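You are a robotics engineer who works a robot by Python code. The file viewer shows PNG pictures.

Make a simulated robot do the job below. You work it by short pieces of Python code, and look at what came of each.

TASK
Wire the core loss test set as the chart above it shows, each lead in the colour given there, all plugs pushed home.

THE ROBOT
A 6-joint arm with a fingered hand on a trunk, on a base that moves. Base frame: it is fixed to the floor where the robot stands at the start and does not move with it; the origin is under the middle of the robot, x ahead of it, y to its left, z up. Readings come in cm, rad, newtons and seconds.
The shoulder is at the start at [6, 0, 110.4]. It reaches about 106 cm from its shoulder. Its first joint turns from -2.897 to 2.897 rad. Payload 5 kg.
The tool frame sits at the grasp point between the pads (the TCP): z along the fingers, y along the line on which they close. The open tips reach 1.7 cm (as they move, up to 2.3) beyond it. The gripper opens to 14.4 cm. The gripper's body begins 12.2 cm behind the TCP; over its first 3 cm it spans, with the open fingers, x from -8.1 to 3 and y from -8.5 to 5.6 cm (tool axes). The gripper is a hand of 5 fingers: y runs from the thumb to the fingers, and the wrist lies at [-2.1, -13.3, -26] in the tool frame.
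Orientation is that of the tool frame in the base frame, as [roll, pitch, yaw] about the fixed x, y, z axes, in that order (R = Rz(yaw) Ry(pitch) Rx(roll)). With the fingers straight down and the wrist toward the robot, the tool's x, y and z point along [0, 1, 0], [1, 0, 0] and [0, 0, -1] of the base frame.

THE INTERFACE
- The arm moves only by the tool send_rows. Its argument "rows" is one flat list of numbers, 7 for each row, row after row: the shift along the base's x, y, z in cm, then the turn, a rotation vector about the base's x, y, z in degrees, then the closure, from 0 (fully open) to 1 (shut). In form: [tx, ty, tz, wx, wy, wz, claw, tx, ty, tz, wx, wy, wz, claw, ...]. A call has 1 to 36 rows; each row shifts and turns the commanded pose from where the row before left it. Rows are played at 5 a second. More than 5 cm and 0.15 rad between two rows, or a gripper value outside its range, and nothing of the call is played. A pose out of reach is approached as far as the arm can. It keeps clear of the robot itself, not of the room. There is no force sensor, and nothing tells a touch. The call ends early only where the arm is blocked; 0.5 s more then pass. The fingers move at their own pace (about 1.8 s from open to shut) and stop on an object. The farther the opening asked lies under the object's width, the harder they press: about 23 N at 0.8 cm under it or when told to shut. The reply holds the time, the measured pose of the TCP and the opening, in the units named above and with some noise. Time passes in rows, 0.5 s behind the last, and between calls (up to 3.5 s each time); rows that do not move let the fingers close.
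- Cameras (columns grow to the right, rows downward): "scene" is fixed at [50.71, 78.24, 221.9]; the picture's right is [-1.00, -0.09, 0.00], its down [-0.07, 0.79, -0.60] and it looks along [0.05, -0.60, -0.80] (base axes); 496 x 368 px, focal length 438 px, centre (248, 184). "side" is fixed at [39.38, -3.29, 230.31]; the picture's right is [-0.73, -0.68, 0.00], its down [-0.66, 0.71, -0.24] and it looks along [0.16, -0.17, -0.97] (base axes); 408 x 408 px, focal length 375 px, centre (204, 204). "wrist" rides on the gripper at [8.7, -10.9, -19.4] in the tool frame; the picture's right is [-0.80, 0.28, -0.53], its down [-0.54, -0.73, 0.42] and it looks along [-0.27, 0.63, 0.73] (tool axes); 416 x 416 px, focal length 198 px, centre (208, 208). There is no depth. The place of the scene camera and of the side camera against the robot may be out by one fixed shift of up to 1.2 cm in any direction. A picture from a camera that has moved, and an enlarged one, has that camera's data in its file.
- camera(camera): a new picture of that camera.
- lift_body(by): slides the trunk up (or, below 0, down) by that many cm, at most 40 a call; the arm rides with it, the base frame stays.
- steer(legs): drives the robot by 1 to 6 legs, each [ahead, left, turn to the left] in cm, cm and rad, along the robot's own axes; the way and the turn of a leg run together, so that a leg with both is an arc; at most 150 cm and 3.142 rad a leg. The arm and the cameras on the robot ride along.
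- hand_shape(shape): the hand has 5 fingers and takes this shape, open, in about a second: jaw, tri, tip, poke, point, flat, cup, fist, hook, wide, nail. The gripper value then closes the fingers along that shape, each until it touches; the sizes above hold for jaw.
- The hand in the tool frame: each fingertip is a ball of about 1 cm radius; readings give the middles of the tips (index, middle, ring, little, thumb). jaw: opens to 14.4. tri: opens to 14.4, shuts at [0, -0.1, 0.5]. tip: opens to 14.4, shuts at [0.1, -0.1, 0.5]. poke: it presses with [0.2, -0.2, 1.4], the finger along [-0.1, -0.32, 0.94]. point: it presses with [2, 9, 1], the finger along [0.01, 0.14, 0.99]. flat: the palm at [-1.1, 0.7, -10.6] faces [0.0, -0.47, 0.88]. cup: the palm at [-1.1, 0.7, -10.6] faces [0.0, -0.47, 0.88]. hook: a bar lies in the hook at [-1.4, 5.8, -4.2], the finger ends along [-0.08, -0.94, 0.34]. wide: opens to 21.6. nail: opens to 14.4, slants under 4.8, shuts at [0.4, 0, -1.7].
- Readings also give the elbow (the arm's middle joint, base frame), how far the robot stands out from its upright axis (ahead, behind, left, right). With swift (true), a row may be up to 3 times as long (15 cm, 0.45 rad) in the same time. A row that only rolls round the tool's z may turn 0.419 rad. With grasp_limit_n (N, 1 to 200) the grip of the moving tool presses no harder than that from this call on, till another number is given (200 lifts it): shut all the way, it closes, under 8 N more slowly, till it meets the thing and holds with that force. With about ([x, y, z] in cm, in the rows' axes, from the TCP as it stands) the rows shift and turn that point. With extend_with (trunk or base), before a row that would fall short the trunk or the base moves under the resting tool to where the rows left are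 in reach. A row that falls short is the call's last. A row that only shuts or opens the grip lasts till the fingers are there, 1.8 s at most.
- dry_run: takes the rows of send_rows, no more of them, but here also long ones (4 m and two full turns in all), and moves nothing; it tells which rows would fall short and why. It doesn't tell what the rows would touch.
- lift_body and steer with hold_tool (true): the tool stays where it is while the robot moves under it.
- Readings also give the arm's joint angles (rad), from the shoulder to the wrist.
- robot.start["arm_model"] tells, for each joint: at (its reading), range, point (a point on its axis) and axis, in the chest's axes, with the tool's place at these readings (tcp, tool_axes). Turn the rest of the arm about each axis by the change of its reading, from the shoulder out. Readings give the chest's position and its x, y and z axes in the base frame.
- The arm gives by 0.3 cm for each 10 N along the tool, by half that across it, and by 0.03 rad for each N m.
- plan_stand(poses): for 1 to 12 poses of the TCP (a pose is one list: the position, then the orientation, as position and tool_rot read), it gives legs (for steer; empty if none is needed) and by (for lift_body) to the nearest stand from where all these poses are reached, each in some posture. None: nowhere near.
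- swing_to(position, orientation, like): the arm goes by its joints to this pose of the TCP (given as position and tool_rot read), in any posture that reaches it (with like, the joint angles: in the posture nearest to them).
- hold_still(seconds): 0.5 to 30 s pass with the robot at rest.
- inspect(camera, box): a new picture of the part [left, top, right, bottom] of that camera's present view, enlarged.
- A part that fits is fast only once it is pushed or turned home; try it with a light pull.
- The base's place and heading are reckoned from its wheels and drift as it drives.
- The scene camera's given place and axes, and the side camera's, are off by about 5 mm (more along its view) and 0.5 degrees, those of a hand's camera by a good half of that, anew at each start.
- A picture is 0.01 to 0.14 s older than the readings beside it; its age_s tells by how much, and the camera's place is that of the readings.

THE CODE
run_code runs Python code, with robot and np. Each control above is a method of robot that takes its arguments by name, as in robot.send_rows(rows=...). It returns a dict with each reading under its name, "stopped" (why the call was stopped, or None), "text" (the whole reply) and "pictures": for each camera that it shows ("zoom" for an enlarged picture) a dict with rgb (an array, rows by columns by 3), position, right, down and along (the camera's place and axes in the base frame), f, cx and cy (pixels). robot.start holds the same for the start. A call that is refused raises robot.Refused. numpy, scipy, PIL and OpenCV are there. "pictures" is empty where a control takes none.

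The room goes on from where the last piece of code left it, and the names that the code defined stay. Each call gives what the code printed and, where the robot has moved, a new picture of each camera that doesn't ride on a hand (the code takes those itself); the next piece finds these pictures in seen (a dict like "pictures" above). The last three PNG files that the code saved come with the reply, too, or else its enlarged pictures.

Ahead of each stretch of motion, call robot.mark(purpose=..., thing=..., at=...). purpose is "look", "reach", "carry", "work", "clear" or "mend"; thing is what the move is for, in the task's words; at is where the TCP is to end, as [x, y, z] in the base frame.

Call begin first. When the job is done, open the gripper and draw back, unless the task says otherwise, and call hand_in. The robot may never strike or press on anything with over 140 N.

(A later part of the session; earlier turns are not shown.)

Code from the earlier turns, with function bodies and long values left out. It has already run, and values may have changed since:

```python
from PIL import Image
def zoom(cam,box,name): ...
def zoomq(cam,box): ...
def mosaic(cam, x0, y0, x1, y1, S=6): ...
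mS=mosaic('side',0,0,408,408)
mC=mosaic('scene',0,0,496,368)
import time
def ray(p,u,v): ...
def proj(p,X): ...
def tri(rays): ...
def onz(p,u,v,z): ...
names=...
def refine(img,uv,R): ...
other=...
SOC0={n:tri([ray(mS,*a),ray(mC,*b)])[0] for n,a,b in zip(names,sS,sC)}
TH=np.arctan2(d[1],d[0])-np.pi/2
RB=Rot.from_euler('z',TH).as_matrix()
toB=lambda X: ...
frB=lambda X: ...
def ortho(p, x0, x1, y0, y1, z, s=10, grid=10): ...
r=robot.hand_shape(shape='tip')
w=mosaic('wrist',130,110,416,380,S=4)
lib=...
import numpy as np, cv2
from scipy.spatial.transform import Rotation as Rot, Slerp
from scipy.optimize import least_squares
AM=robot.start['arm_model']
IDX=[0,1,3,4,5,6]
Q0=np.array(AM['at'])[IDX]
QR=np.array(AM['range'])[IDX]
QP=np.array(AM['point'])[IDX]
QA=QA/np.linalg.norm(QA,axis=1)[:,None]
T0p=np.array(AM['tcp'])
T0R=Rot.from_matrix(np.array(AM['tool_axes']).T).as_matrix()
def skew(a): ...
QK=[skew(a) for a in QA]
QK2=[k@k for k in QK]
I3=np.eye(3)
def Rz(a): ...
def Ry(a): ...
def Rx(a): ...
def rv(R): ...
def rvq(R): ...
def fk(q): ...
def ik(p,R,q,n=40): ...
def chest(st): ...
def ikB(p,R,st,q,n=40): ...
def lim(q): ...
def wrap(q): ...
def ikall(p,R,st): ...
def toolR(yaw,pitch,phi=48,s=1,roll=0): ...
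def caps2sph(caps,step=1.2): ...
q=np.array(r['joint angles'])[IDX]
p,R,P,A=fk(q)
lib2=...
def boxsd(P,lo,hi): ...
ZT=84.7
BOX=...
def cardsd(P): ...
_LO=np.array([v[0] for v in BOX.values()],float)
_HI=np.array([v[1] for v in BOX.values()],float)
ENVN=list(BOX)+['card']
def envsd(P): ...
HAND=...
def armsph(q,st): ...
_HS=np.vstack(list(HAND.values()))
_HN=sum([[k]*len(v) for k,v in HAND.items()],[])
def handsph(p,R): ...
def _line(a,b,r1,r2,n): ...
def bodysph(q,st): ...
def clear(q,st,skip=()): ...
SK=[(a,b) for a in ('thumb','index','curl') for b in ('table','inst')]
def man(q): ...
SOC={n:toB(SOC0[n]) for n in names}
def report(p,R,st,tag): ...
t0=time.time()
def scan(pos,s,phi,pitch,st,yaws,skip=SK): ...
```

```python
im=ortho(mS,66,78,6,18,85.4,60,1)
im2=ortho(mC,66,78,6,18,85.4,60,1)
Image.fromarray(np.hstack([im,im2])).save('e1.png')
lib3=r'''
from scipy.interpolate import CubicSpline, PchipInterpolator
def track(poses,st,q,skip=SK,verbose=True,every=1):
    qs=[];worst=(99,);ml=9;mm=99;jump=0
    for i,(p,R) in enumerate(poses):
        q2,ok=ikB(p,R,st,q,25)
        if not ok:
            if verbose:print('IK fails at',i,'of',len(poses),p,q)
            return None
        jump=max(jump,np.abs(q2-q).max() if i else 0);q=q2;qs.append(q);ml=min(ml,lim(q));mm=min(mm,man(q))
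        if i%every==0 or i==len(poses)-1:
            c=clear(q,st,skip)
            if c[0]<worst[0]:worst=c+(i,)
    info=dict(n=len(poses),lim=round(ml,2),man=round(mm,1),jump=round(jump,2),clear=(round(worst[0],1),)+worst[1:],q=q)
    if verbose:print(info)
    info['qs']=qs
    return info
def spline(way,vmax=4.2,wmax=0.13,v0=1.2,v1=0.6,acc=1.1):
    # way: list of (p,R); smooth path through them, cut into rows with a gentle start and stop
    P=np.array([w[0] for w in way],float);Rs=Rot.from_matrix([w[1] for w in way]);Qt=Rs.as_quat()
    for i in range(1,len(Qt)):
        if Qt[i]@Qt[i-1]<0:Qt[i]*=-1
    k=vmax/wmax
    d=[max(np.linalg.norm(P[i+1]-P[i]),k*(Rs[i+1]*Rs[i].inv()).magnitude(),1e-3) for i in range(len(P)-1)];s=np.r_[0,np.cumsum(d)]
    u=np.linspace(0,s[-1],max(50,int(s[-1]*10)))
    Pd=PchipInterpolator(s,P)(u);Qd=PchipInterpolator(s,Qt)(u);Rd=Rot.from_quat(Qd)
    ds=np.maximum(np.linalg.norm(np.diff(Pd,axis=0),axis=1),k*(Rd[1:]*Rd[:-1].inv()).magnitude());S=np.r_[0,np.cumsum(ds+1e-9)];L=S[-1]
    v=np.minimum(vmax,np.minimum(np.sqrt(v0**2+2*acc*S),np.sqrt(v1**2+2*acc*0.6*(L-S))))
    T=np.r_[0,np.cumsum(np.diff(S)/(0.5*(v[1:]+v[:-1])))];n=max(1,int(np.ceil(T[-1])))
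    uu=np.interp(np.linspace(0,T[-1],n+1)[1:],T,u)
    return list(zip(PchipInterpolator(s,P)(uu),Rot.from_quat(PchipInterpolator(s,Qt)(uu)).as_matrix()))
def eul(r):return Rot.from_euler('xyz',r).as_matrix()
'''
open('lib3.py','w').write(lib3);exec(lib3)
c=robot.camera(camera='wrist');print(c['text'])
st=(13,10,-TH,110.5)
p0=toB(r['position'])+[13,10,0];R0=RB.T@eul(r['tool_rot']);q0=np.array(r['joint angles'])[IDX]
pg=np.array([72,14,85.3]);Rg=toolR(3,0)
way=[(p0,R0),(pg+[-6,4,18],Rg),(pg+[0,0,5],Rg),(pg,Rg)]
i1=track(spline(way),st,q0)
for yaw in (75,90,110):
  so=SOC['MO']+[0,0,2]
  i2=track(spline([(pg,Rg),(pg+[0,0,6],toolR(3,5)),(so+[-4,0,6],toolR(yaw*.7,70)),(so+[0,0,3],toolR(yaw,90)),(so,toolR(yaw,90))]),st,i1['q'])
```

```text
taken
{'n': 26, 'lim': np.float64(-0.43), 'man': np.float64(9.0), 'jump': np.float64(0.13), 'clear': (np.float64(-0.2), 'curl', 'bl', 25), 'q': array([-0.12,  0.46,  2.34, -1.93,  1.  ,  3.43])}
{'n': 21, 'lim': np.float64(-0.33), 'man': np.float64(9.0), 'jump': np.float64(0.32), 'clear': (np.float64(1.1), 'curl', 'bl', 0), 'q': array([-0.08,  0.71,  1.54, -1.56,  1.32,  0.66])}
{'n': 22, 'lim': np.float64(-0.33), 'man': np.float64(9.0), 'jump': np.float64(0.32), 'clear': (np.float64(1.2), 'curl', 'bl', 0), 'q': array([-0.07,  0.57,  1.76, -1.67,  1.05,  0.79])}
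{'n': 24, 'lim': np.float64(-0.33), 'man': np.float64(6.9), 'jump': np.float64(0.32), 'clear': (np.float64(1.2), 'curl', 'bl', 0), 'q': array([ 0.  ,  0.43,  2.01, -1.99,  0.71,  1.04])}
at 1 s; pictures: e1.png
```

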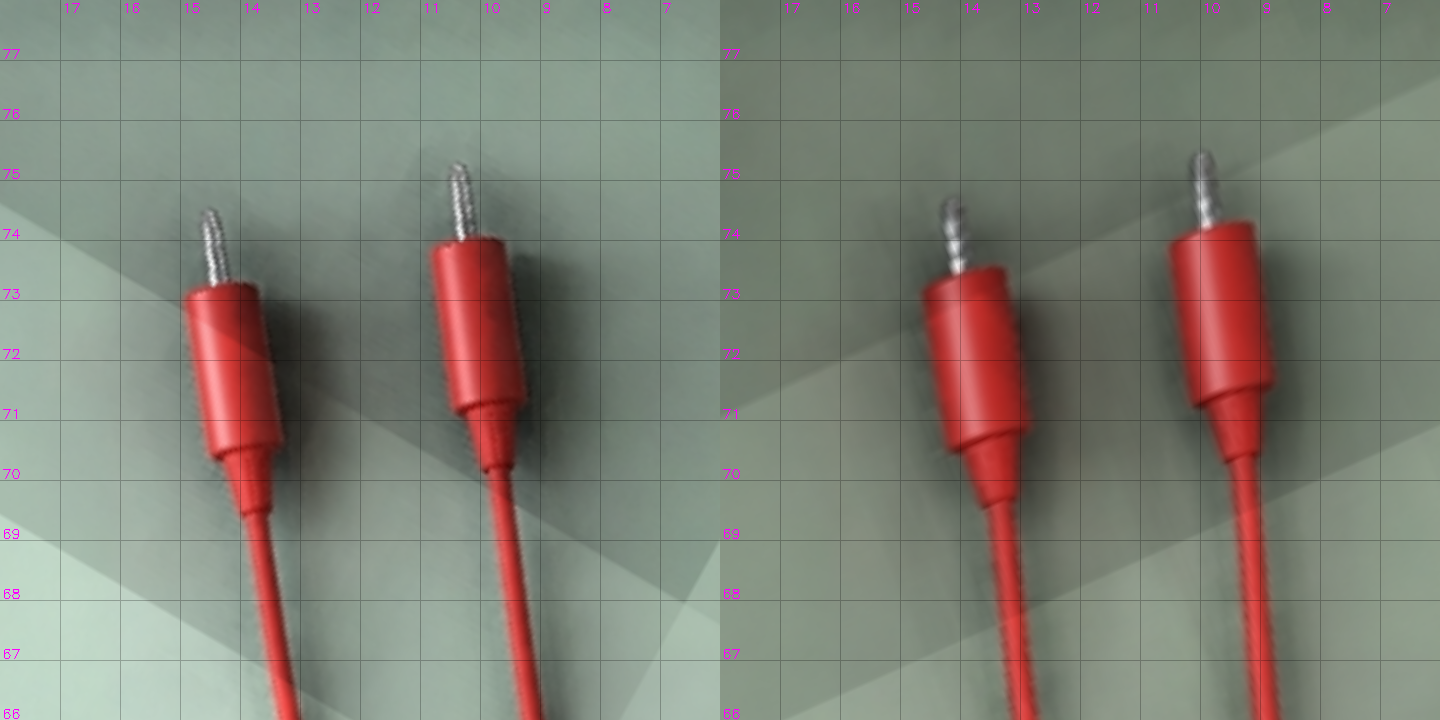

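```python
def table(pos,st,s,phi,pitch,yaws):
    for yaw in yaws:
        L=sorted(ikall(np.array(pos,float),toolR(yaw,pitch,phi,s),st),key=lambda q:-q[4])
        print('  ',yaw,' | '.join('%s%s'%(np.round(q[2:],1),'' if lim(q)>0.05 else 'X') for q in L))
st=(13,10,-TH,110.5)
print('pick s+1');table([72,10,85.3],st,1,48,0,range(-120,240,30))
print('ins s+1');table([83.3,10,93.5],st,1,48,90,range(60,290,25))
print('pick s-1');table([72,10,85.3],st,-1,40,0,range(-150,210,30))
print('ins s-1');table([83.3,10,93.5],st,-1,40,90,range(90,320,25))
```

```text
pick s+1
   -120 
   -90 [ 1.1 -1.2  2.3  2.9] | [ 1.1 -2.7 -2.3  1.4]
   -60 [ 1.6 -1.2  1.8  3. ]X | [ 1.6  3.  -1.8  1. ]X
   -30 [ 2.  -1.4  1.3 -3.1]X | [ 2.   2.5 -1.3  0.8]
   0 [ 2.4 -2.   1.  -2.8] | [ 2.4  1.7 -1.   0.8]
   30 [ 2.5 -2.9  0.8 -2.5]X | [ 2.5  0.6 -0.8  1.1]X
   60 [ 2.4  2.2  0.8 -2.1] | [ 2.4 -0.5 -0.8  1.4]
   90 [ 2.1  1.3  1.  -1.8] | [ 2.1 -1.3 -1.   1.8]
   120 [ 1.7  0.7  1.4 -1.8] | [ 1.7 -1.7 -1.4  2.1]
   150 [ 1.2  0.2  1.9 -2. ] | [ 1.2 -1.8 -1.9  2.3]
   180 [ 0.7 -0.4  2.5 -2.5] | [ 0.7 -1.7 -2.5  2.5]
   210 
ins s+1
   60 [ 1.3 -1.5  1.6  0.6] | [ 1.3  2.5 -1.6 -1.7]
   85 [ 1.7 -1.7  1.1  0.8] | [ 1.7  2.1 -1.1 -1.8]
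   110 [ 2.  -2.1  0.7  1.1] | [ 2.   1.4 -0.7 -1.7]
   135 [2.2 3.1 0.4 1.9]X | [ 2.2  0.2 -0.4 -1. ]
   160 [2.1 1.8 0.7 2.6] | [ 2.1 -1.  -0.7 -0.2]
   185 [1.9 1.1 1.1 2.7] | [ 1.9 -1.5 -1.1  0.1]
   210 [1.6 0.6 1.6 2.5] | [ 1.6 -1.6 -1.6  0.3]
   235 [1.1 0.1 2.1 2.2] | [ 1.1 -1.6 -2.1  0.5]
   260 
   285 
pick s-1
   -150 [ 1.3 -1.4  1.9  0.7] | [ 1.3  3.  -1.9 -1.2]X
   -120 [ 1.7 -1.5  1.5  0.9] | [ 1.7  2.4 -1.5 -1.4]
   -90 [ 2.1 -1.9  1.1  1.2] | [ 2.1  1.8 -1.1 -1.3]
   -60 [ 2.4 -2.7  0.9  1.6] | [ 2.4  0.9 -0.9 -1.1]
   -30 [2.5 2.4 0.9 1.9] | [ 2.5 -0.2 -0.9 -0.7]
   0 [2.3 1.4 1.1 2.2] | [ 2.3 -1.1 -1.1 -0.4]
   30 [1.9 0.7 1.4 2.2] | [ 1.9 -1.6 -1.4 -0.1]
   60 [1.5 0.1 1.9 2. ] | [ 1.5 -1.8 -1.9  0.1]
   90 [ 1.1 -0.5  2.5  1.5] | [ 1.1 -1.7 -2.5  0.3]
   120 
   150 
   180 [ 0.8 -1.6  2.6  0.4] | [ 0.8 -2.7 -2.6 -0.6]
ins s-1
   90 
   115 [ 0.9 -1.5  2.3  2.5] | [ 0.9 -3.  -2.3  1. ]X
   140 [ 1.5 -1.4  1.7  2.7] | [ 1.5  2.8 -1.7  0.6]
   165 [ 1.8 -1.5  1.2  2.8] | [ 1.8  2.3 -1.2  0.4]
   190 [ 2.1 -1.8  0.8  3. ]X | [ 2.1  1.7 -0.8  0.3]
   215 [ 2.2 -2.6  0.4 -2.7] | [ 2.2  0.7 -0.4  0.6]
   240 [ 2.1  2.   0.4 -1.6] | [ 2.1 -0.9 -0.4  1.8]
   265 [ 1.8  1.2  0.8 -1.4] | [ 1.8 -1.5 -0.8  2.2]
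   290 [ 1.4  0.7  1.3 -1.5] | [ 1.4 -1.7 -1.3  2.4]
   315 [ 0.9  0.3  1.8 -1.7] | [ 0.9 -1.7 -1.8  2.6]
at 1 s; pictures: none, as the robot has not moved
```

```python
def solB(p,R,st):
    L=[q for q in ikall(np.array(p,float),R,st) if q[4]<0]
    return L[0] if L else None
tests={'R2':([72.5,10,85.3],toolR(6,0)),'R1':([47.7,42,85.3],toolR(90,0)),'B1':([58.5,43.5,85.3],toolR(57,0)),'Y1':([51.2,5.5,85.3],toolR(-105,0,40,-1)),
'WI+':([83.3,-11.3,93.5],toolR(80,90)),'WU+':([83.3,-19.3,93.5],toolR(68,90)),'MO':([83.3,13,93.5],toolR(100,90)),'AO+':([83.3,27,93.5],toolR(110,90)),'G+':([83.3,45.4,93.5],toolR(250,90,40,-1))}
for st in [(x,y,-TH,z) for x in (8,13) for y in (-10,0,10) for z in (110.5,118)]:
    s=''
    for k,(p,R) in tests.items():
        q=solB(p,R,st)
        s+=' %s:'%k+('--' if q is None else '%.2f/%.0f/%.0f'%(lim(q),man(q),clear(q,st,SK)[0]))
    print(st[0],st[1],st[3],s)
```

```text
8 -10 110.5  R2:0.60/11/2 R1:0.25/7/3 B1:0.62/8/1 Y1:0.29/13/3 WI+:0.66/10/5 WU+:0.55/10/3 MO:0.64/9/4 AO+:0.56/8/2 G+:0.84/3/4
8 -10 118  R2:0.66/10/2 R1:0.32/9/3 B1:0.67/8/1 Y1:0.36/13/3 WI+:0.75/10/5 WU+:0.62/9/4 MO:0.72/9/4 AO+:0.64/8/2 G+:1.10/3/4
8 0 110.5  R2:0.42/9/2 R1:0.03/8/3 B1:0.34/8/1 Y1:0.28/14/3 WI+:0.81/9/5 WU+:0.67/9/4 MO:0.82/9/4 AO+:0.76/9/2 G+:0.99/2/4
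8 0 118  R2:0.48/9/2 R1:0.10/10/3 B1:0.40/9/1 Y1:0.35/13/3 WI+:0.92/9/5 WU+:0.76/9/5 MO:0.93/9/4 AO+:0.86/9/2 G+:1.00/3/4
8 10 110.5  R2:0.31/8/2 R1:-0.14/8/3 B1:0.11/8/1 Y1:0.12/12/3 WI+:0.95/8/5 WU+:0.76/8/5 MO:0.84/8/4 AO+:0.92/8/2 G+:0.81/2/4
8 10 118  R2:0.38/9/2 R1:-0.05/8/3 B1:0.18/9/1 Y1:0.19/12/3 WI+:1.00/8/5 WU+:0.87/8/6 MO:0.85/8/4 AO+:0.93/8/2 G+:0.82/4/4
13 -10 110.5  R2:0.47/11/2 R1:0.18/7/3 B1:0.54/8/1 Y1:0.23/14/3 WI+:0.70/11/5 WU+:0.60/11/4 MO:0.66/10/4 AO+:0.59/9/2 G+:1.07/3/4
13 -10 118  R2:0.53/10/2 R1:0.25/9/3 B1:0.60/9/1 Y1:0.31/13/3 WI+:0.80/10/5 WU+:0.68/10/4 MO:0.75/10/4 AO+:0.67/9/2 G+:1.08/3/4
13 0 110.5  R2:0.29/9/2 R1:-0.06/8/3 B1:0.26/8/1 Y1:0.18/14/3 WI+:0.81/10/5 WU+:0.75/10/5 MO:0.82/10/4 AO+:0.78/10/2 G+:0.82/2/4
13 0 118  R2:0.35/9/2 R1:0.02/9/3 B1:0.33/9/1 Y1:0.24/13/3 WI+:0.82/9/5 WU+:0.85/10/5 MO:0.83/9/4 AO+:0.89/9/2 G+:0.83/4/4
13 10 110.5  R2:0.17/8/2 R1:-0.26/7/3 B1:0.02/8/1 Y1:-0.00/12/3 WI+:0.80/8/5 WU+:0.87/9/6 MO:0.67/9/4 AO+:0.76/9/2 G+:0.64/3/4
13 10 118  R2:0.24/9/2 R1:-0.15/7/3 B1:0.10/9/1 Y1:0.07/12/3 WI+:0.80/8/5 WU+:0.99/9/6 MO:0.68/9/4 AO+:0.77/9/2 G+:0.65/5/4
at 1 s; pictures: none, as the robot has not moved
```

```python
st0=(0.1,0.1,-TH,117);st1=(10,-8,-TH,117)
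pg=np.array([72.6,10.1,85.3]);Rg=toolR(6,0)
ph=pg+[-5,0,22]
qh=solB(ph,Rg,st1);print(qh)
for t in np.linspace(0,1,11):
    q=q0+t*(qh-q0);p,R,P,A=armsph(q,st0);print(round(t,1),p,clear(q,st0))
```

```text
[-0.43  0.18  2.17  2.35 -1.26  0.39]
0.0 [ 11.4   47.91 126.76] (np.float64(42.6185683132687), 'upper', 'table')
0.1 [  8.56  51.04 122.13] (np.float64(42.6191777418321), 'upper', 'table')
0.2 [  6.43  55.3  119.97] (np.float64(42.61978571511896), 'upper', 'table')
0.3 [  6.86  60.5  120.26] (np.float64(42.62038600993842), 'upper', 'table')
0.4 [ 11.44  65.51 122.11] (np.float64(42.62097248153888), 'upper', 'table')
0.5 [ 20.56  68.36 124.05] (np.float64(41.641333206041026), 'curl', 'table')
0.6 [ 32.98  67.01 124.6 ] (np.float64(37.54437264473024), 'curl', 'table')
0.7 [ 45.9   60.19 122.78] (np.float64(33.805524074402406), 'curl', 'table')
0.8 [ 55.91  48.25 118.57] (np.float64(28.993722626058236), 'curl', 'bl')
0.9 [ 60.2   33.22 112.91] (np.float64(24.27445429928902), 'curl', 'bl')
1.0 [ 57.7  18.2 107.3] (np.float64(20.88527677853661), 'index', 'bl')
at 1 s; pictures: none, as the robot has not moved
```

```python
robot.mark(purpose='reach',thing='plug of a red lead',at=frB(ph).tolist())
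r=robot.lift_body(by=6.5);print(r['position'],r['chest position'])
pp=frB(ph-np.array([9.9,-8.1,0]))
like=np.insert(qh,2,0).tolist()
try:
    r=robot.swing_to(position=pp.tolist(),orientation=Rot.from_matrix(RB@Rg).as_euler('xyz').tolist(),like=like);print(r['text'])
    d=frB([9.9,-8.1,0])
    r=robot.steer(legs=[[d[0],d[1],0]]);print(r['text'])
except robot.Refused as e:print('refused',e)
```

```text
[24.73, 42.81, 126.41] [-0.06, 0.1, 116.75]
t: 9.4
position: [60.5, 0.61, 107.34]
tool_rot: [3.141, -0.733, -0.185]
gripper_width: 14.0
shape: tip
fingertips: [[-0.05, 7.61, 0.61], [-1.31, -0.58, -6.58], [-3.63, -1.01, -7.89], [-5.14, -1.14, -8.68], [-0.04, -8.27, 0.31]]
joint angles: [-0.422, 0.166, 0.0, 2.176, 2.34, -1.257, 0.384]
elbow: [14.92, 3.79, 150.81]
trunk travel left (down, up): [-57.8, 1.2]
robot x, y, heading: [0.15, -0.15, -0.003]
stands out: [63.9, 31.9, 31.9, 31.9]
chest position: [-0.0, 0.22, 116.71]
chest axes: [[1.0, 0.0, -0.0007], [0.0, 1.0, -0.0007], [0.0007, 0.0007, 1.0]]
t: 11.0
position: [67.64, -10.22, 107.34]
tool_rot: [3.139, -0.732, -0.186]
gripper_width: 14.0
shape: tip
fingertips: [[-0.05, 7.61, 0.61], [-1.31, -0.58, -6.58], [-3.63, -1.01, -7.89], [-5.14, -1.14, -8.68], [-0.04, -8.27, 0.31]]
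joint angles: [-0.422, 0.168, 0.0, 2.175, 2.342, -1.258, 0.382]
elbow: [21.69, -7.06, 151.07]
trunk travel left (down, up): [-57.7, 1.3]
robot x, y, heading: [6.73, -11.08, 0.001]
stands out: [63.9, 31.9, 31.9, 31.9]
chest position: [7.22, -10.92, 116.83]
chest axes: [[1.0, -0.0011, -0.0008], [0.0011, 1.0, -0.0006], [0.0008, 0.0006, 1.0]]
at 11 s; pictures: scene, side
```

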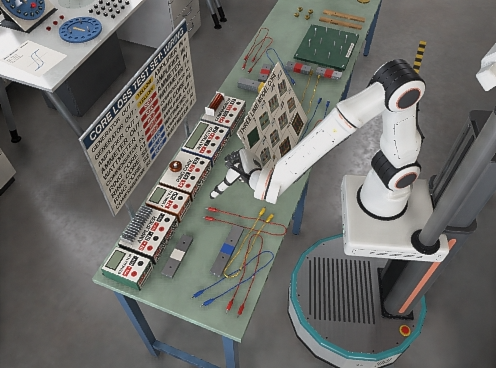

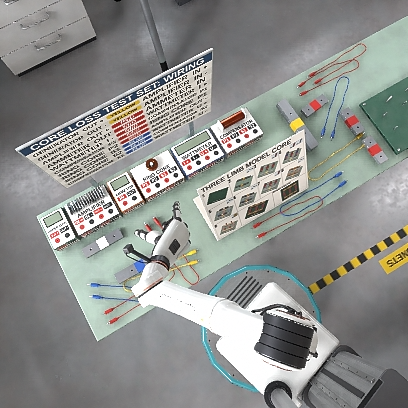

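```python
lib4=r'''
CAMP={'side':(408,408),'scene':(496,368),'wrist':(416,416)}
BASEC={k:robot.camera(camera=k)['pictures'][k] for k in CAMP}
def shot(cam,box=None,S=6,nmin=1):
    W,H=CAMP[cam];b=BASEC[cam];f0,cx0,cy0=b['f'],b['cx'],b['cy']
    x0,y0,x1,y1=box if box is not None else (0,0,W,H)
    tw,th=W/S,H/S
    if x1-x0<tw:m=(x0+x1)/2;x0,x1=m-tw/2,m+tw/2
    if y1-y0<th:m=(y0+y1)/2;y0,y1=m-th/2,m+th/2
    if x0<0:x1,x0=min(W,max(x1,tw)),0
    if y0<0:y1,y0=min(H,max(y1,th)),0
    if x1>W:x0,x1=max(0,min(x0,W-tw)),W
    if y1>H:y0,y1=max(0,min(y0,H-th)),H
    out=np.zeros((int((y1-y0)*S+.5),int((x1-x0)*S+.5),3),np.float32);wt=np.zeros(out.shape[:2],np.float32)
    xs=np.linspace(x0,x1-tw,int(np.ceil((x1-x0-tw)/(tw*0.92)-1e-6))+1);ys=np.linspace(y0,y1-th,int(np.ceil((y1-y0-th)/(th*0.92)-1e-6))+1)
    F=f0*S;CX=(cx0-x0)*S;CY=(cy0-y0)*S;ps=[];Rs=[]
    fe=np.minimum.outer(np.minimum(np.arange(H)+1,H-np.arange(H)),np.minimum(np.arange(W)+1,W-np.arange(W))).clip(0,25).astype(np.float32)
    for y in ys:
        for x in xs:
            for _ in range(int(np.ceil(nmin/(len(xs)*len(ys))))):
                p=robot.inspect(camera=cam,box=[float(x),float(y),float(min(W,x+tw)),float(min(H,y+th))])['pictures']['zoom'];s=F/p['f']
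                M=np.array([[s,0,CX-s*p['cx']+0.5*s-0.5],[0,s,CY-s*p['cy']+0.5*s-0.5]])
                m=cv2.warpAffine(fe,M,out.shape[1::-1])
                out+=cv2.warpAffine(p['rgb'].astype(np.float32),M,out.shape[1::-1],borderMode=cv2.BORDER_REPLICATE)*m[...,None];wt+=m
                ps.append(p['position']);Rs.append(np.stack([p['right'],p['down'],p['along']],1))
    Rm=Rot.from_matrix(Rs).mean().as_matrix()
    return dict(cam=cam,rgb=(out/np.maximum(wt,1e-6)[...,None]).clip(0,255).astype(np.uint8),f=F,cx=CX,cy=CY,position=np.mean(ps,0),right=Rm[:,0],down=Rm[:,1],along=Rm[:,2],sd=np.std(ps,0),n=len(ps),S=S)
def save(im,name,k=1):
    if k!=1:im=cv2.resize(im,None,fx=k,fy=k,interpolation=cv2.INTER_AREA if k<1 else cv2.INTER_CUBIC)
    Image.fromarray(im).save(name)
'''
open('lib4.py','w').write(lib4);exec(lib4)
t0=time.time()
w1=shot('wrist',S=3);print(w1['sd'],w1['n'],w1['position'],time.time()-t0)
save(w1['rgb'],'e1.png')
Rt=eul(r['tool_rot']);print(Rt.T@(w1['position']-r['position']),Rt.T@np.stack([w1['right'],w1['down'],w1['along']],1))
a=shot('side',[125,185,215,320]);b=shot('scene',[195,135,300,215])
im=np.zeros((810,540+630,3),np.uint8);im[:,:540]=a['rgb'];im[:480,540:]=b['rgb'];save(im,'e2.png')
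```

```text
[0. 0. 0.] 16 [ 63.11   1.7  127.57] 13.095601797103882
[  8.57 -10.83 -19.52] [[-0.8  -0.54 -0.27]
 [ 0.28 -0.73  0.63]
 [-0.53  0.42  0.73]]
at 11 s; pictures: e1.png, e2.png
```

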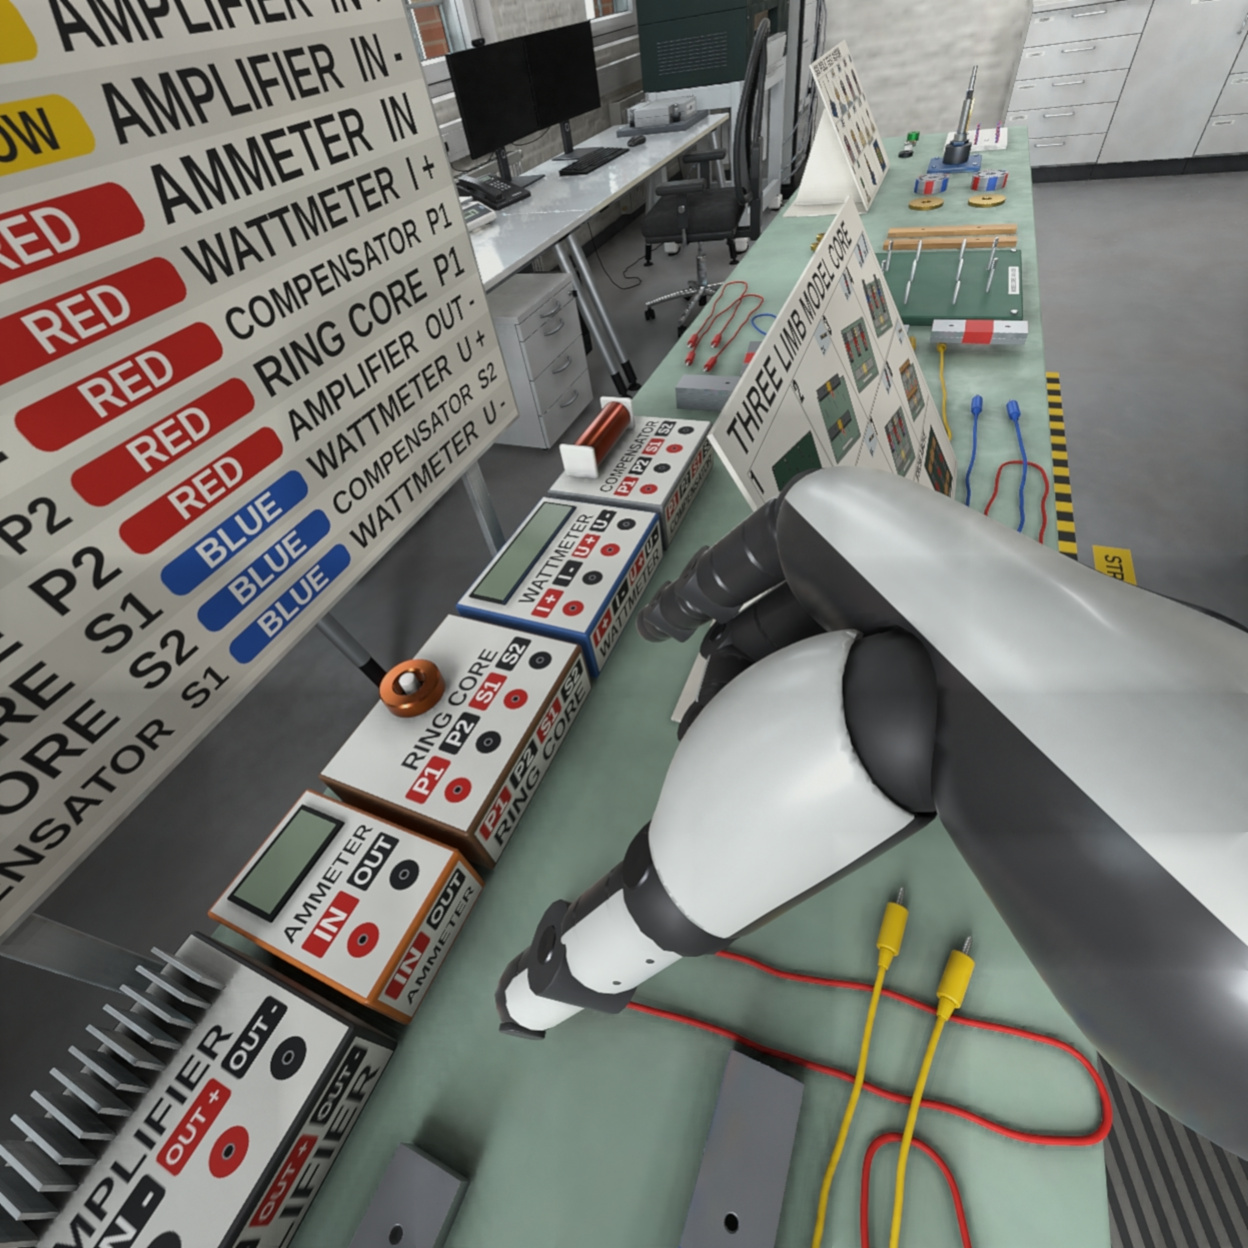

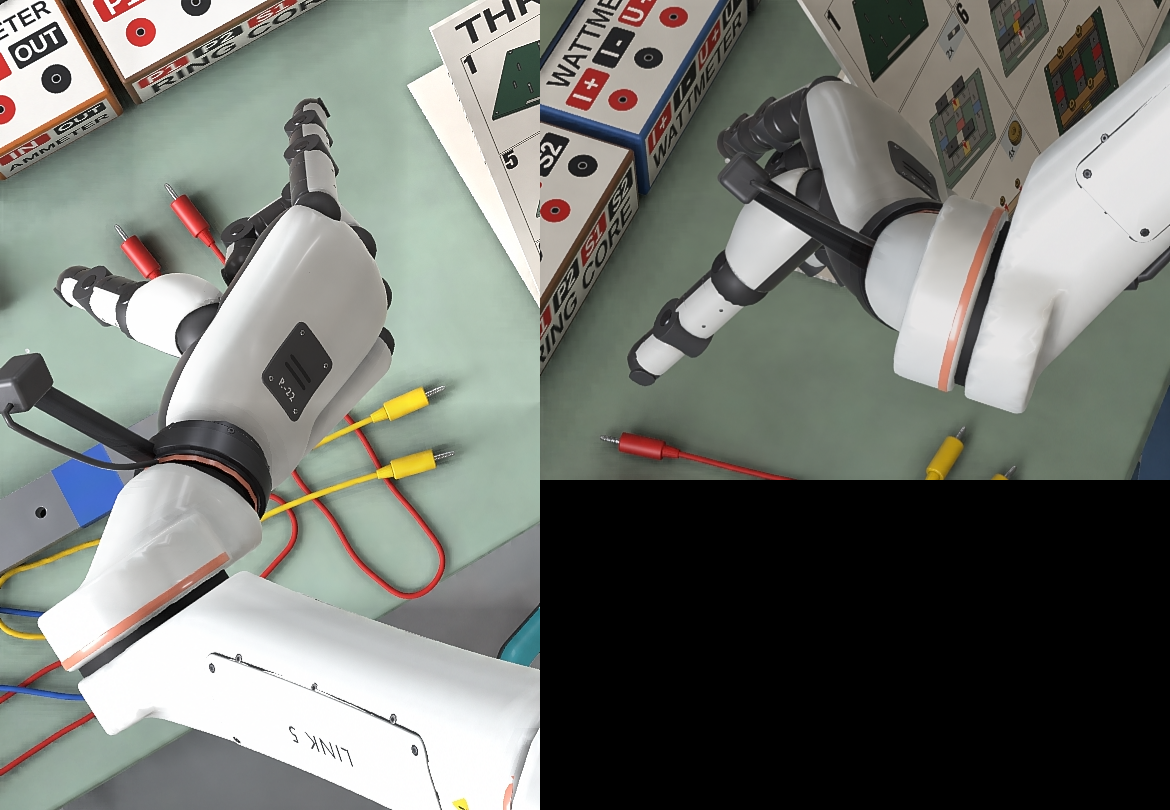

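```python
lib5=r'''
from scipy.ndimage import map_coordinates, gaussian_filter1d
CAL=dict(wrist=np.zeros(6),side=np.zeros(6),scene=np.zeros(6),stands={0:np.zeros(3),1:np.zeros(3)},lay=np.array([4.025,6.12,91.5]),lm={})
STAND=1;VIEWS=[]
_NP=np.array([0,1,1,2,3,4,4,5,5,6,7,8,8,9,10,11,11,12,13,14]);_NG=np.array([0,0,1,1,1,1,2,2,3,3,3,3,4,4,4,4,5,5,5,5])
def sock(n,lay=None):
    lay=CAL['lay'] if lay is None else lay;i=names.index(n)
    return np.array([83.33,2.9-(_NP[i]-_NP[9])*lay[0]-(_NG[i]-_NG[9])*lay[1],lay[2]])
def OW(s=None):
    s=CAL['stands'][STAND] if s is None else s
    return Rz(s[2])@RB.T,np.array([s[0],s[1],0])
def camW(p,cal=None):
    cal=CAL if cal is None else cal
    R=np.stack([p['right'],p['down'],p['along']],1);d=cal[p['cam']]
    A,t=OW(cal['stands'][p['stand']]) if p['cam']=='wrist' else (RB.T,np.zeros(3))
    o=np.array(p['position'])+R@d[:3];R=R@Rot.from_rotvec(d[3:]).as_matrix()
    if 'dv' in p:o=o+p['dv'][:3];R=Rot.from_rotvec(p['dv'][3:]).as_matrix()@R
    R=A@R
    return dict(p,position=A@o+t,right=R[:,0],down=R[:,1],along=R[:,2])
def plane(pw,c,half,s,z=None):
    n=int(2*half*s);g=(np.arange(n)+.5)/s-half
    Y,X=np.meshgrid(c[1]-g,c[0]-g);uv=proj(pw,np.stack([X,Y,np.full_like(X,c[2] if z is None else z)],-1)).astype(np.float32)
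    return cv2.remap(pw['rgb'],uv[...,0],uv[...,1],cv2.INTER_LINEAR)
def find_sock(p,n,rng=1.3,pw=None):
    pw=camW(p) if pw is None else pw;c=sock(n);uv=proj(pw,c);H,W=p['rgb'].shape[:2]
    if (c-pw['position'])@pw['along']<3 or not(8<uv[0]<W-8 and 8<uv[1]<H-8):return None
    s=30;half=rng+1.5;im=plane(pw,c,half,s).astype(np.float32);g=cv2.GaussianBlur(im[...,1],(0,0),1)
    k=(np.arange(int(2.7*s))+.5)/s-1.35;rr=np.hypot(*np.meshgrid(k,k));T=(rr>1.0).astype(np.float32);Mk=((rr<1.33)&(rr>.45)).astype(np.float32)
    sc=np.nan_to_num(cv2.matchTemplate(g,T,cv2.TM_CCOEFF_NORMED,mask=Mk),posinf=0,neginf=0);i,j=np.unravel_index(sc.argmax(),sc.shape)
    ctr=np.array([i,j])+(len(k)-1)/2
    if sc.max()<0.45:return None
    for it in range(2):
        an=np.linspace(0,2*np.pi,72,endpoint=False);rs=np.arange(.7*s,1.3*s,.25)
        v=map_coordinates(g,[ctr[0]+np.outer(np.sin(an),rs),ctr[1]+np.outer(np.cos(an),rs)],order=1)
        dv=gaussian_filter1d(v,4,axis=1,order=1);kk=dv.argmax(1);amp=v[:,-6:].mean(1)-v[:,:6].mean(1);ok=(amp>0.55*np.percentile(amp,85))&(kk>2)&(kk<len(rs)-3)
        if ok.sum()<30 or np.percentile(amp,85)<35:return None
        P=ctr+np.c_[np.sin(an),np.cos(an)][ok]*rs[kk[ok]][:,None]
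        f=least_squares(lambda x:np.linalg.norm(P-x[:2],axis=1)-x[2],[*ctr,s],loss='cauchy',f_scale=.5);ctr=f.x[:2]
    inl=(np.abs(f.fun)<1.2).sum()
    if inl<36 or not .85<f.x[2]/s<1.12:return None
    X=c+np.array([half-(ctr[0]+.5)/s,half-(ctr[1]+.5)/s,0])
    return dict(uv=proj(pw,X),X=X,r=f.x[2]/s,inl=inl,sc=sc.max())
def addview(p,rng=1.3,verbose=True,only=None):
    p.setdefault('stand',STAND);p.setdefault('obs',{});pw=camW(p);s=''
    for n in (only or names):
        f=find_sock(p,n,rng,pw)
        if f is not None:
            p['obs'][n]=f['uv'];e=f['X']-sock(n);s+=' %s(%.2f,%.2f r%.2f)'%(n,e[0],e[1],f['r'])
    if verbose:print(p['cam'],s)
    if not any(v is p for v in VIEWS):VIEWS.append(p)
def bundle(verbose=True,SV=(0.03,0.001)):
    sk=sorted(CAL['stands']);lk=sorted(CAL['lm']);WV=[v for v in VIEWS if v['cam']=='wrist']
    def unpack(x):
        c=dict(wrist=x[0:6],side=x[6:12],scene=x[12:18],lay=x[18:21]);i=21
        c['stands']={k:x[i+3*j:i+3*j+3] for j,k in enumerate(sk)};i+=3*len(sk)
        c['lm']={k:x[i+3*j:i+3*j+3] for j,k in enumerate(lk)};i+=3*len(lk)
        return c,x[i:].reshape(-1,6)
    def vres(v,c):
        pw=camW(v,c);X=np.array([sock(n,c['lay']) if n in names else c['lm'][n] for n in v['obs']]);U=np.array(list(v['obs'].values()))
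        sg=np.array([1 if n in names else 2.5 for n in v['obs']])[:,None]*(0.0008 if v['cam']=='wrist' else 0.00015)*v['f']
        return (proj(pw,X)-U)/sg
    def res(x):
        c,dv=unpack(x);o=[]
        for v,d in zip(WV,dv):v['dv']=d
        for v in VIEWS:
            if v['obs']:o.append(vres(v,c).ravel())
        o.append(c['wrist']/np.r_[[.25]*3,[.005]*3])
        for k in ('side','scene'):o.append(c[k]/np.r_[[1.]*3,[.009]*3])
        for k in sk:o.append(c['stands'][k]/[3,3,.05])
        o.append((dv/np.r_[[SV[0]]*3,[SV[1]]*3]).ravel())
        return np.concatenate(o)
    x0=np.concatenate([CAL['wrist'],CAL['side'],CAL['scene'],CAL['lay']]+[CAL['stands'][k] for k in sk]+[CAL['lm'][k] for k in lk]+[v.get('dv',np.zeros(6)) for v in WV])
    f=least_squares(res,x0,loss='soft_l1',f_scale=2,x_scale='jac',max_nfev=25);res(f.x);c,dv=unpack(f.x);CAL.update(c)
    sd=np.sqrt(np.diag(np.linalg.pinv(f.jac.T@f.jac)))
    if verbose:
        with np.printoptions(precision=3):
            for k,i in (('wrist',0),('side',6),('scene',12)):print(k,c[k][:3],np.degrees(c[k][3:]),'sd',sd[i:i+3])
            print('lay',c['lay'],sd[18:21],'stands',c['stands'])
            print('rms',[round(float(np.sqrt((vres(v,c)**2).mean())),1) for v in VIEWS if v['obs']],'dv',np.abs(dv[:,:3]).max(),np.abs(dv[:,3:]).max())
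'''
open('lib5.py','w').write(lib5);exec(lib5)
mS['cam']='side';mC['cam']='scene'
addview(mS);addview(mC);addview(w1,1.9)
for n,(a,b) in other.items():
    if n in ('wh1','wh2','bl1','bl2','redA1','redA2','redB1','redB2','redC1','redC2','yel1','screw1','screw2','cardTL','cardTR','chartTL','chartTR','tabFL'):
        CAL['lm'][n]=toB(tri([ray(mS,*a),ray(mC,*b)])[0]);mS['obs'][n]=np.array(a,float);mC['obs'][n]=np.array(b,float)
w1['obs'].update(wh2=np.array([396,1233.]),bl2=np.array([731,1222.]),cardTL=np.array([709,437.]),cardTR=np.array([850,200.]))
bundle()
```

```text
side  G+(-0.10,-0.07 r0.95) G-(-0.10,-0.06 r0.95) AI+(-0.09,-0.04 r0.96) AI-(-0.09,-0.04 r0.96) AO+(-0.09,-0.04 r0.96) AO-(-0.09,-0.03 r0.96) MI(-0.08,-0.02 r0.96) MO(-0.08,-0.02 r0.96) RP1(-0.08,-0.01 r0.96) RP2(-0.08,-0.01 r0.96) RS1(-0.07,-0.01 r0.96) RS2(-0.07,-0.01 r0.96) WI+(-0.07,-0.01 r0.96) WI-(-0.07,-0.01 r0.96) WU+(-0.07,-0.02 r0.96) WU-(-0.06,-0.02 r0.96) CP1(-0.06,-0.02 r0.96) CP2(-0.06,-0.03 r0.96) CS1(-0.05,-0.04 r0.96) CS2(-0.05,-0.04 r0.96)
scene  G+(0.10,0.03 r0.96) G-(0.09,0.02 r0.95) AI+(0.09,0.02 r0.95) AI-(0.09,0.01 r0.96) AO+(0.09,0.00 r0.96) AO-(0.09,0.00 r0.95) MI(0.09,0.00 r0.96) MO(0.08,0.00 r0.95) RP1(0.08,0.01 r0.95) RP2(0.08,0.01 r0.95) RS1(0.08,0.00 r0.95) RS2(0.07,0.01 r0.95) WI+(0.07,0.01 r0.95) WI-(0.07,0.00 r0.95) WU+(0.07,0.00 r0.95) WU-(0.07,0.01 r0.95) CP1(0.06,0.02 r0.95) CP2(0.06,0.02 r0.95) CS1(0.06,0.02 r0.95) CS2(0.06,0.04 r0.95)
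wrist  AO+(-0.39,1.17 r0.95) AO-(-0.41,1.15 r0.95) MI(-0.43,1.13 r0.95) MO(-0.45,1.12 r0.94) RP1(-0.47,1.11 r0.94) RP2(-0.49,1.09 r0.94) RS1(-0.51,1.08 r0.94) RS2(-0.52,1.08 r0.93) WI+(-0.55,1.08 r0.93) WI-(-0.56,1.07 r0.92) WU+(-0.58,1.06 r0.92) WU-(-0.60,1.08 r0.91) CP1(-0.62,1.09 r0.91) CP2(-0.64,1.11 r0.91) CS1(-0.65,1.10 r0.92) CS2(-0.67,1.11 r0.91)
wrist [-0.004 -0.023 -0.011] [ 0.077  0.067 -0.099] sd [0.249 0.248 0.247]
side [ 0.362 -0.424 -0.207] [-0.136 -0.154  0.005] sd [0.277 0.433 0.628]
scene [0.047 0.817 0.288] [ 0.287 -0.011  0.108] sd [0.431 0.331 0.778]
lay [ 4.03   6.115 91.62 ] [0.024 0.037 0.388] stands {0: array([-0., -0., -0.]), 1: array([ 0.6  , -1.255,  0.002])}
rms [0.3, 0.4, 0.3] dv 0.0003474065703912758 7.412388303189897e-05
at 11 s; pictures: none, as the robot has not moved
```

```python
lib6=r'''
LOG=[];LAST=r
GP=np.array([0,-0.05,0.45])
def meas(r=None):
    r=LAST if r is None else r;A,t=OW();return A@np.array(r['position'])+t,A@eul(r['tool_rot'])
def stW():
    A,t=OW();c=A@np.array(LAST['chest position'])+t;x=A@np.array(LAST['chest axes'][0]);return (c[0],c[1],np.arctan2(x[1],x[0]),c[2])
def qnow():return np.array(LAST['joint angles'])[IDX]
CMD=[np.array(r['position']),eul(r['tool_rot'])];CLAW=0.0
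def cmdW():
    A,t=OW();return A@CMD[0]+t,A@CMD[1]
def pin(g,R):return (np.asarray(g,float)-R@GP,R)
def mark(purpose,thing,pW):
    A,t=OW();robot.mark(purpose=purpose,thing=thing,at=[float(x) for x in A.T@(np.asarray(pW)-t)])
def mkrows(poses,claws):
    A,t=OW();p,R=CMD;rows=[]
    for (pw,Rw),c in zip(poses,claws):
        p2=A.T@(pw-t);R2=A.T@Rw;rows.append(list(p2-p)+list(np.degrees(rv(R2@R.T)))+[float(c)]);p,R=p2,R2
    return np.array(rows),p,R
def play(poses,claws=None,show=True,**kw):
    global LAST,CLAW
    if claws is None:claws=CLAW
    if np.isscalar(claws):claws=[claws]*len(poses)
    for i in range(0,len(poses),36):
        rows,p,R=mkrows(poses[i:i+36],claws[i:i+36])
        r=robot.send_rows(rows=[float(x) for x in rows.ravel()],**kw);LAST=r;LOG.append(r);CMD[0]=p;CMD[1]=R;CLAW=float(claws[i:i+36][-1])
        if r['stopped']:
            print('STOPPED',r['stopped']);print(r['text']);return False
    if show:status()
    return True
def status():
    p,R=meas();pc,Rc=cmdW();r=LAST
    print('t',r['t'],'pinch',p+R@GP,'err',p-pc,np.degrees(rv(R@Rc.T)),'w',r['gripper_width'],'tips',r['fingertips'][0],r['fingertips'][4],'q',qnow(),'z',r['chest position'][2])
def plan(way,verbose=True,skip=SK,**kw):
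    poses=spline([cmdW()]+list(way),**kw);info=track(poses,stW(),qnow(),skip,verbose);return poses,info
def go(way,claw=None,minclear=0.3,skip=SK,gl=None,**kw):
    poses,info=plan(way,skip=skip,verbose=False,**kw)
    if info is None or info['lim']<0.03 or info['clear'][0]<minclear or info['man']<1.5:
        raise RuntimeError('plan not safe: %s'%(None if info is None else {k:v for k,v in info.items() if k!='qs'}))
    print('n',info['n'],'lim',info['lim'],'clear',info['clear'])
    if callable(claw):claw=[claw(i,len(poses),poses[i]) for i in range(len(poses))]
    return play(poses,claw,**({'grasp_limit_n':gl} if gl else {}))
def wshot(box=None,S=6,c=None,half=34):
    p=robot.camera(camera='wrist')['pictures']['wrist'];p['cam']='wrist';p['stand']=STAND
    if c is not None:u,v=proj(camW(p),c);box=[u-half,v-half,u+half,v+half]
    if S>1:p=shot('wrist',box,S)
    p['stand']=STAND;p['read']=LAST;return p
def fshot(cam,c,half=34,S=6):
    u,v=proj(camW(dict(BASEC[cam],cam=cam)),c);p=shot(cam,[u-half,v-half,u+half,v+half],S);p['stand']=STAND;return p
def side_by_side(ims,h=None):
    h=h or max(i.shape[0] for i in ims)
    return np.hstack([cv2.resize(i,(int(i.shape[1]*h/i.shape[0]),h),interpolation=cv2.INTER_CUBIC) for i in ims])
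'''
open('lib6.py','w').write(lib6);exec(lib6)
w1['read']=LAST
pg=np.array([72.3,10.1,85.6]);Rg=toolR(6,0)
mark('reach','plug of a red lead',pg+[0,0,5])
go([pin(pg+[-.5,0,10],Rg),pin(pg+[0,0,5],Rg)],claw=0.8)
w2=wshot(S=3);addview(w2)
Rt=eul(LAST['tool_rot']);print(Rt.T@(w2['position']-LAST['position']),LAST['fingertips'])
save(w2['rgb'],'e1.png')
save(side_by_side([fshot('side',pg+[-3,0,8],45)['rgb'],fshot('scene',pg+[-3,0,8],45)['rgb']],700),'e2.png')
```

```text
n 8 lim 0.41 clear (np.float64(6.1), 'curl', 'bl', 7)
t 13.1 pinch [72.44 10.07 90.62] err [ 0.14 -0.03  0.02] [-0.02 -0.06  0.33] w 3.33 tips [0.15, 2.33, 0.41] [0.05, -2.83, 0.46] q [-0.39  0.61  2.06  2.07 -1.11  0.7 ] z 116.83
wrist  AO-(0.06,-0.01 r0.95) MI(0.08,-0.03 r0.95) MO(0.09,-0.03 r0.95) RP1(0.11,-0.05 r0.94) RP2(0.12,-0.06 r0.94) RS1(0.13,-0.08 r0.94) RS2(0.14,-0.08 r0.94) WI+(0.17,-0.11 r0.94) WI-(0.18,-0.12 r0.94) WU+(0.19,-0.14 r0.94) WU-(0.20,-0.14 r0.93) CP1(0.22,-0.18 r0.93) CP2(0.23,-0.19 r0.93) CS1(0.25,-0.22 r0.93) CS2(0.27,-0.23 r0.93)
[  8.52 -10.93 -19.44] [[0.15, 2.33, 0.41], [-1.32, -0.52, -6.72], [-3.48, -0.96, -7.88], [-5.1, -1.15, -8.77], [0.05, -2.83, 0.46]]
at 13 s; pictures: scene, side, e1.png, e2.png
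```

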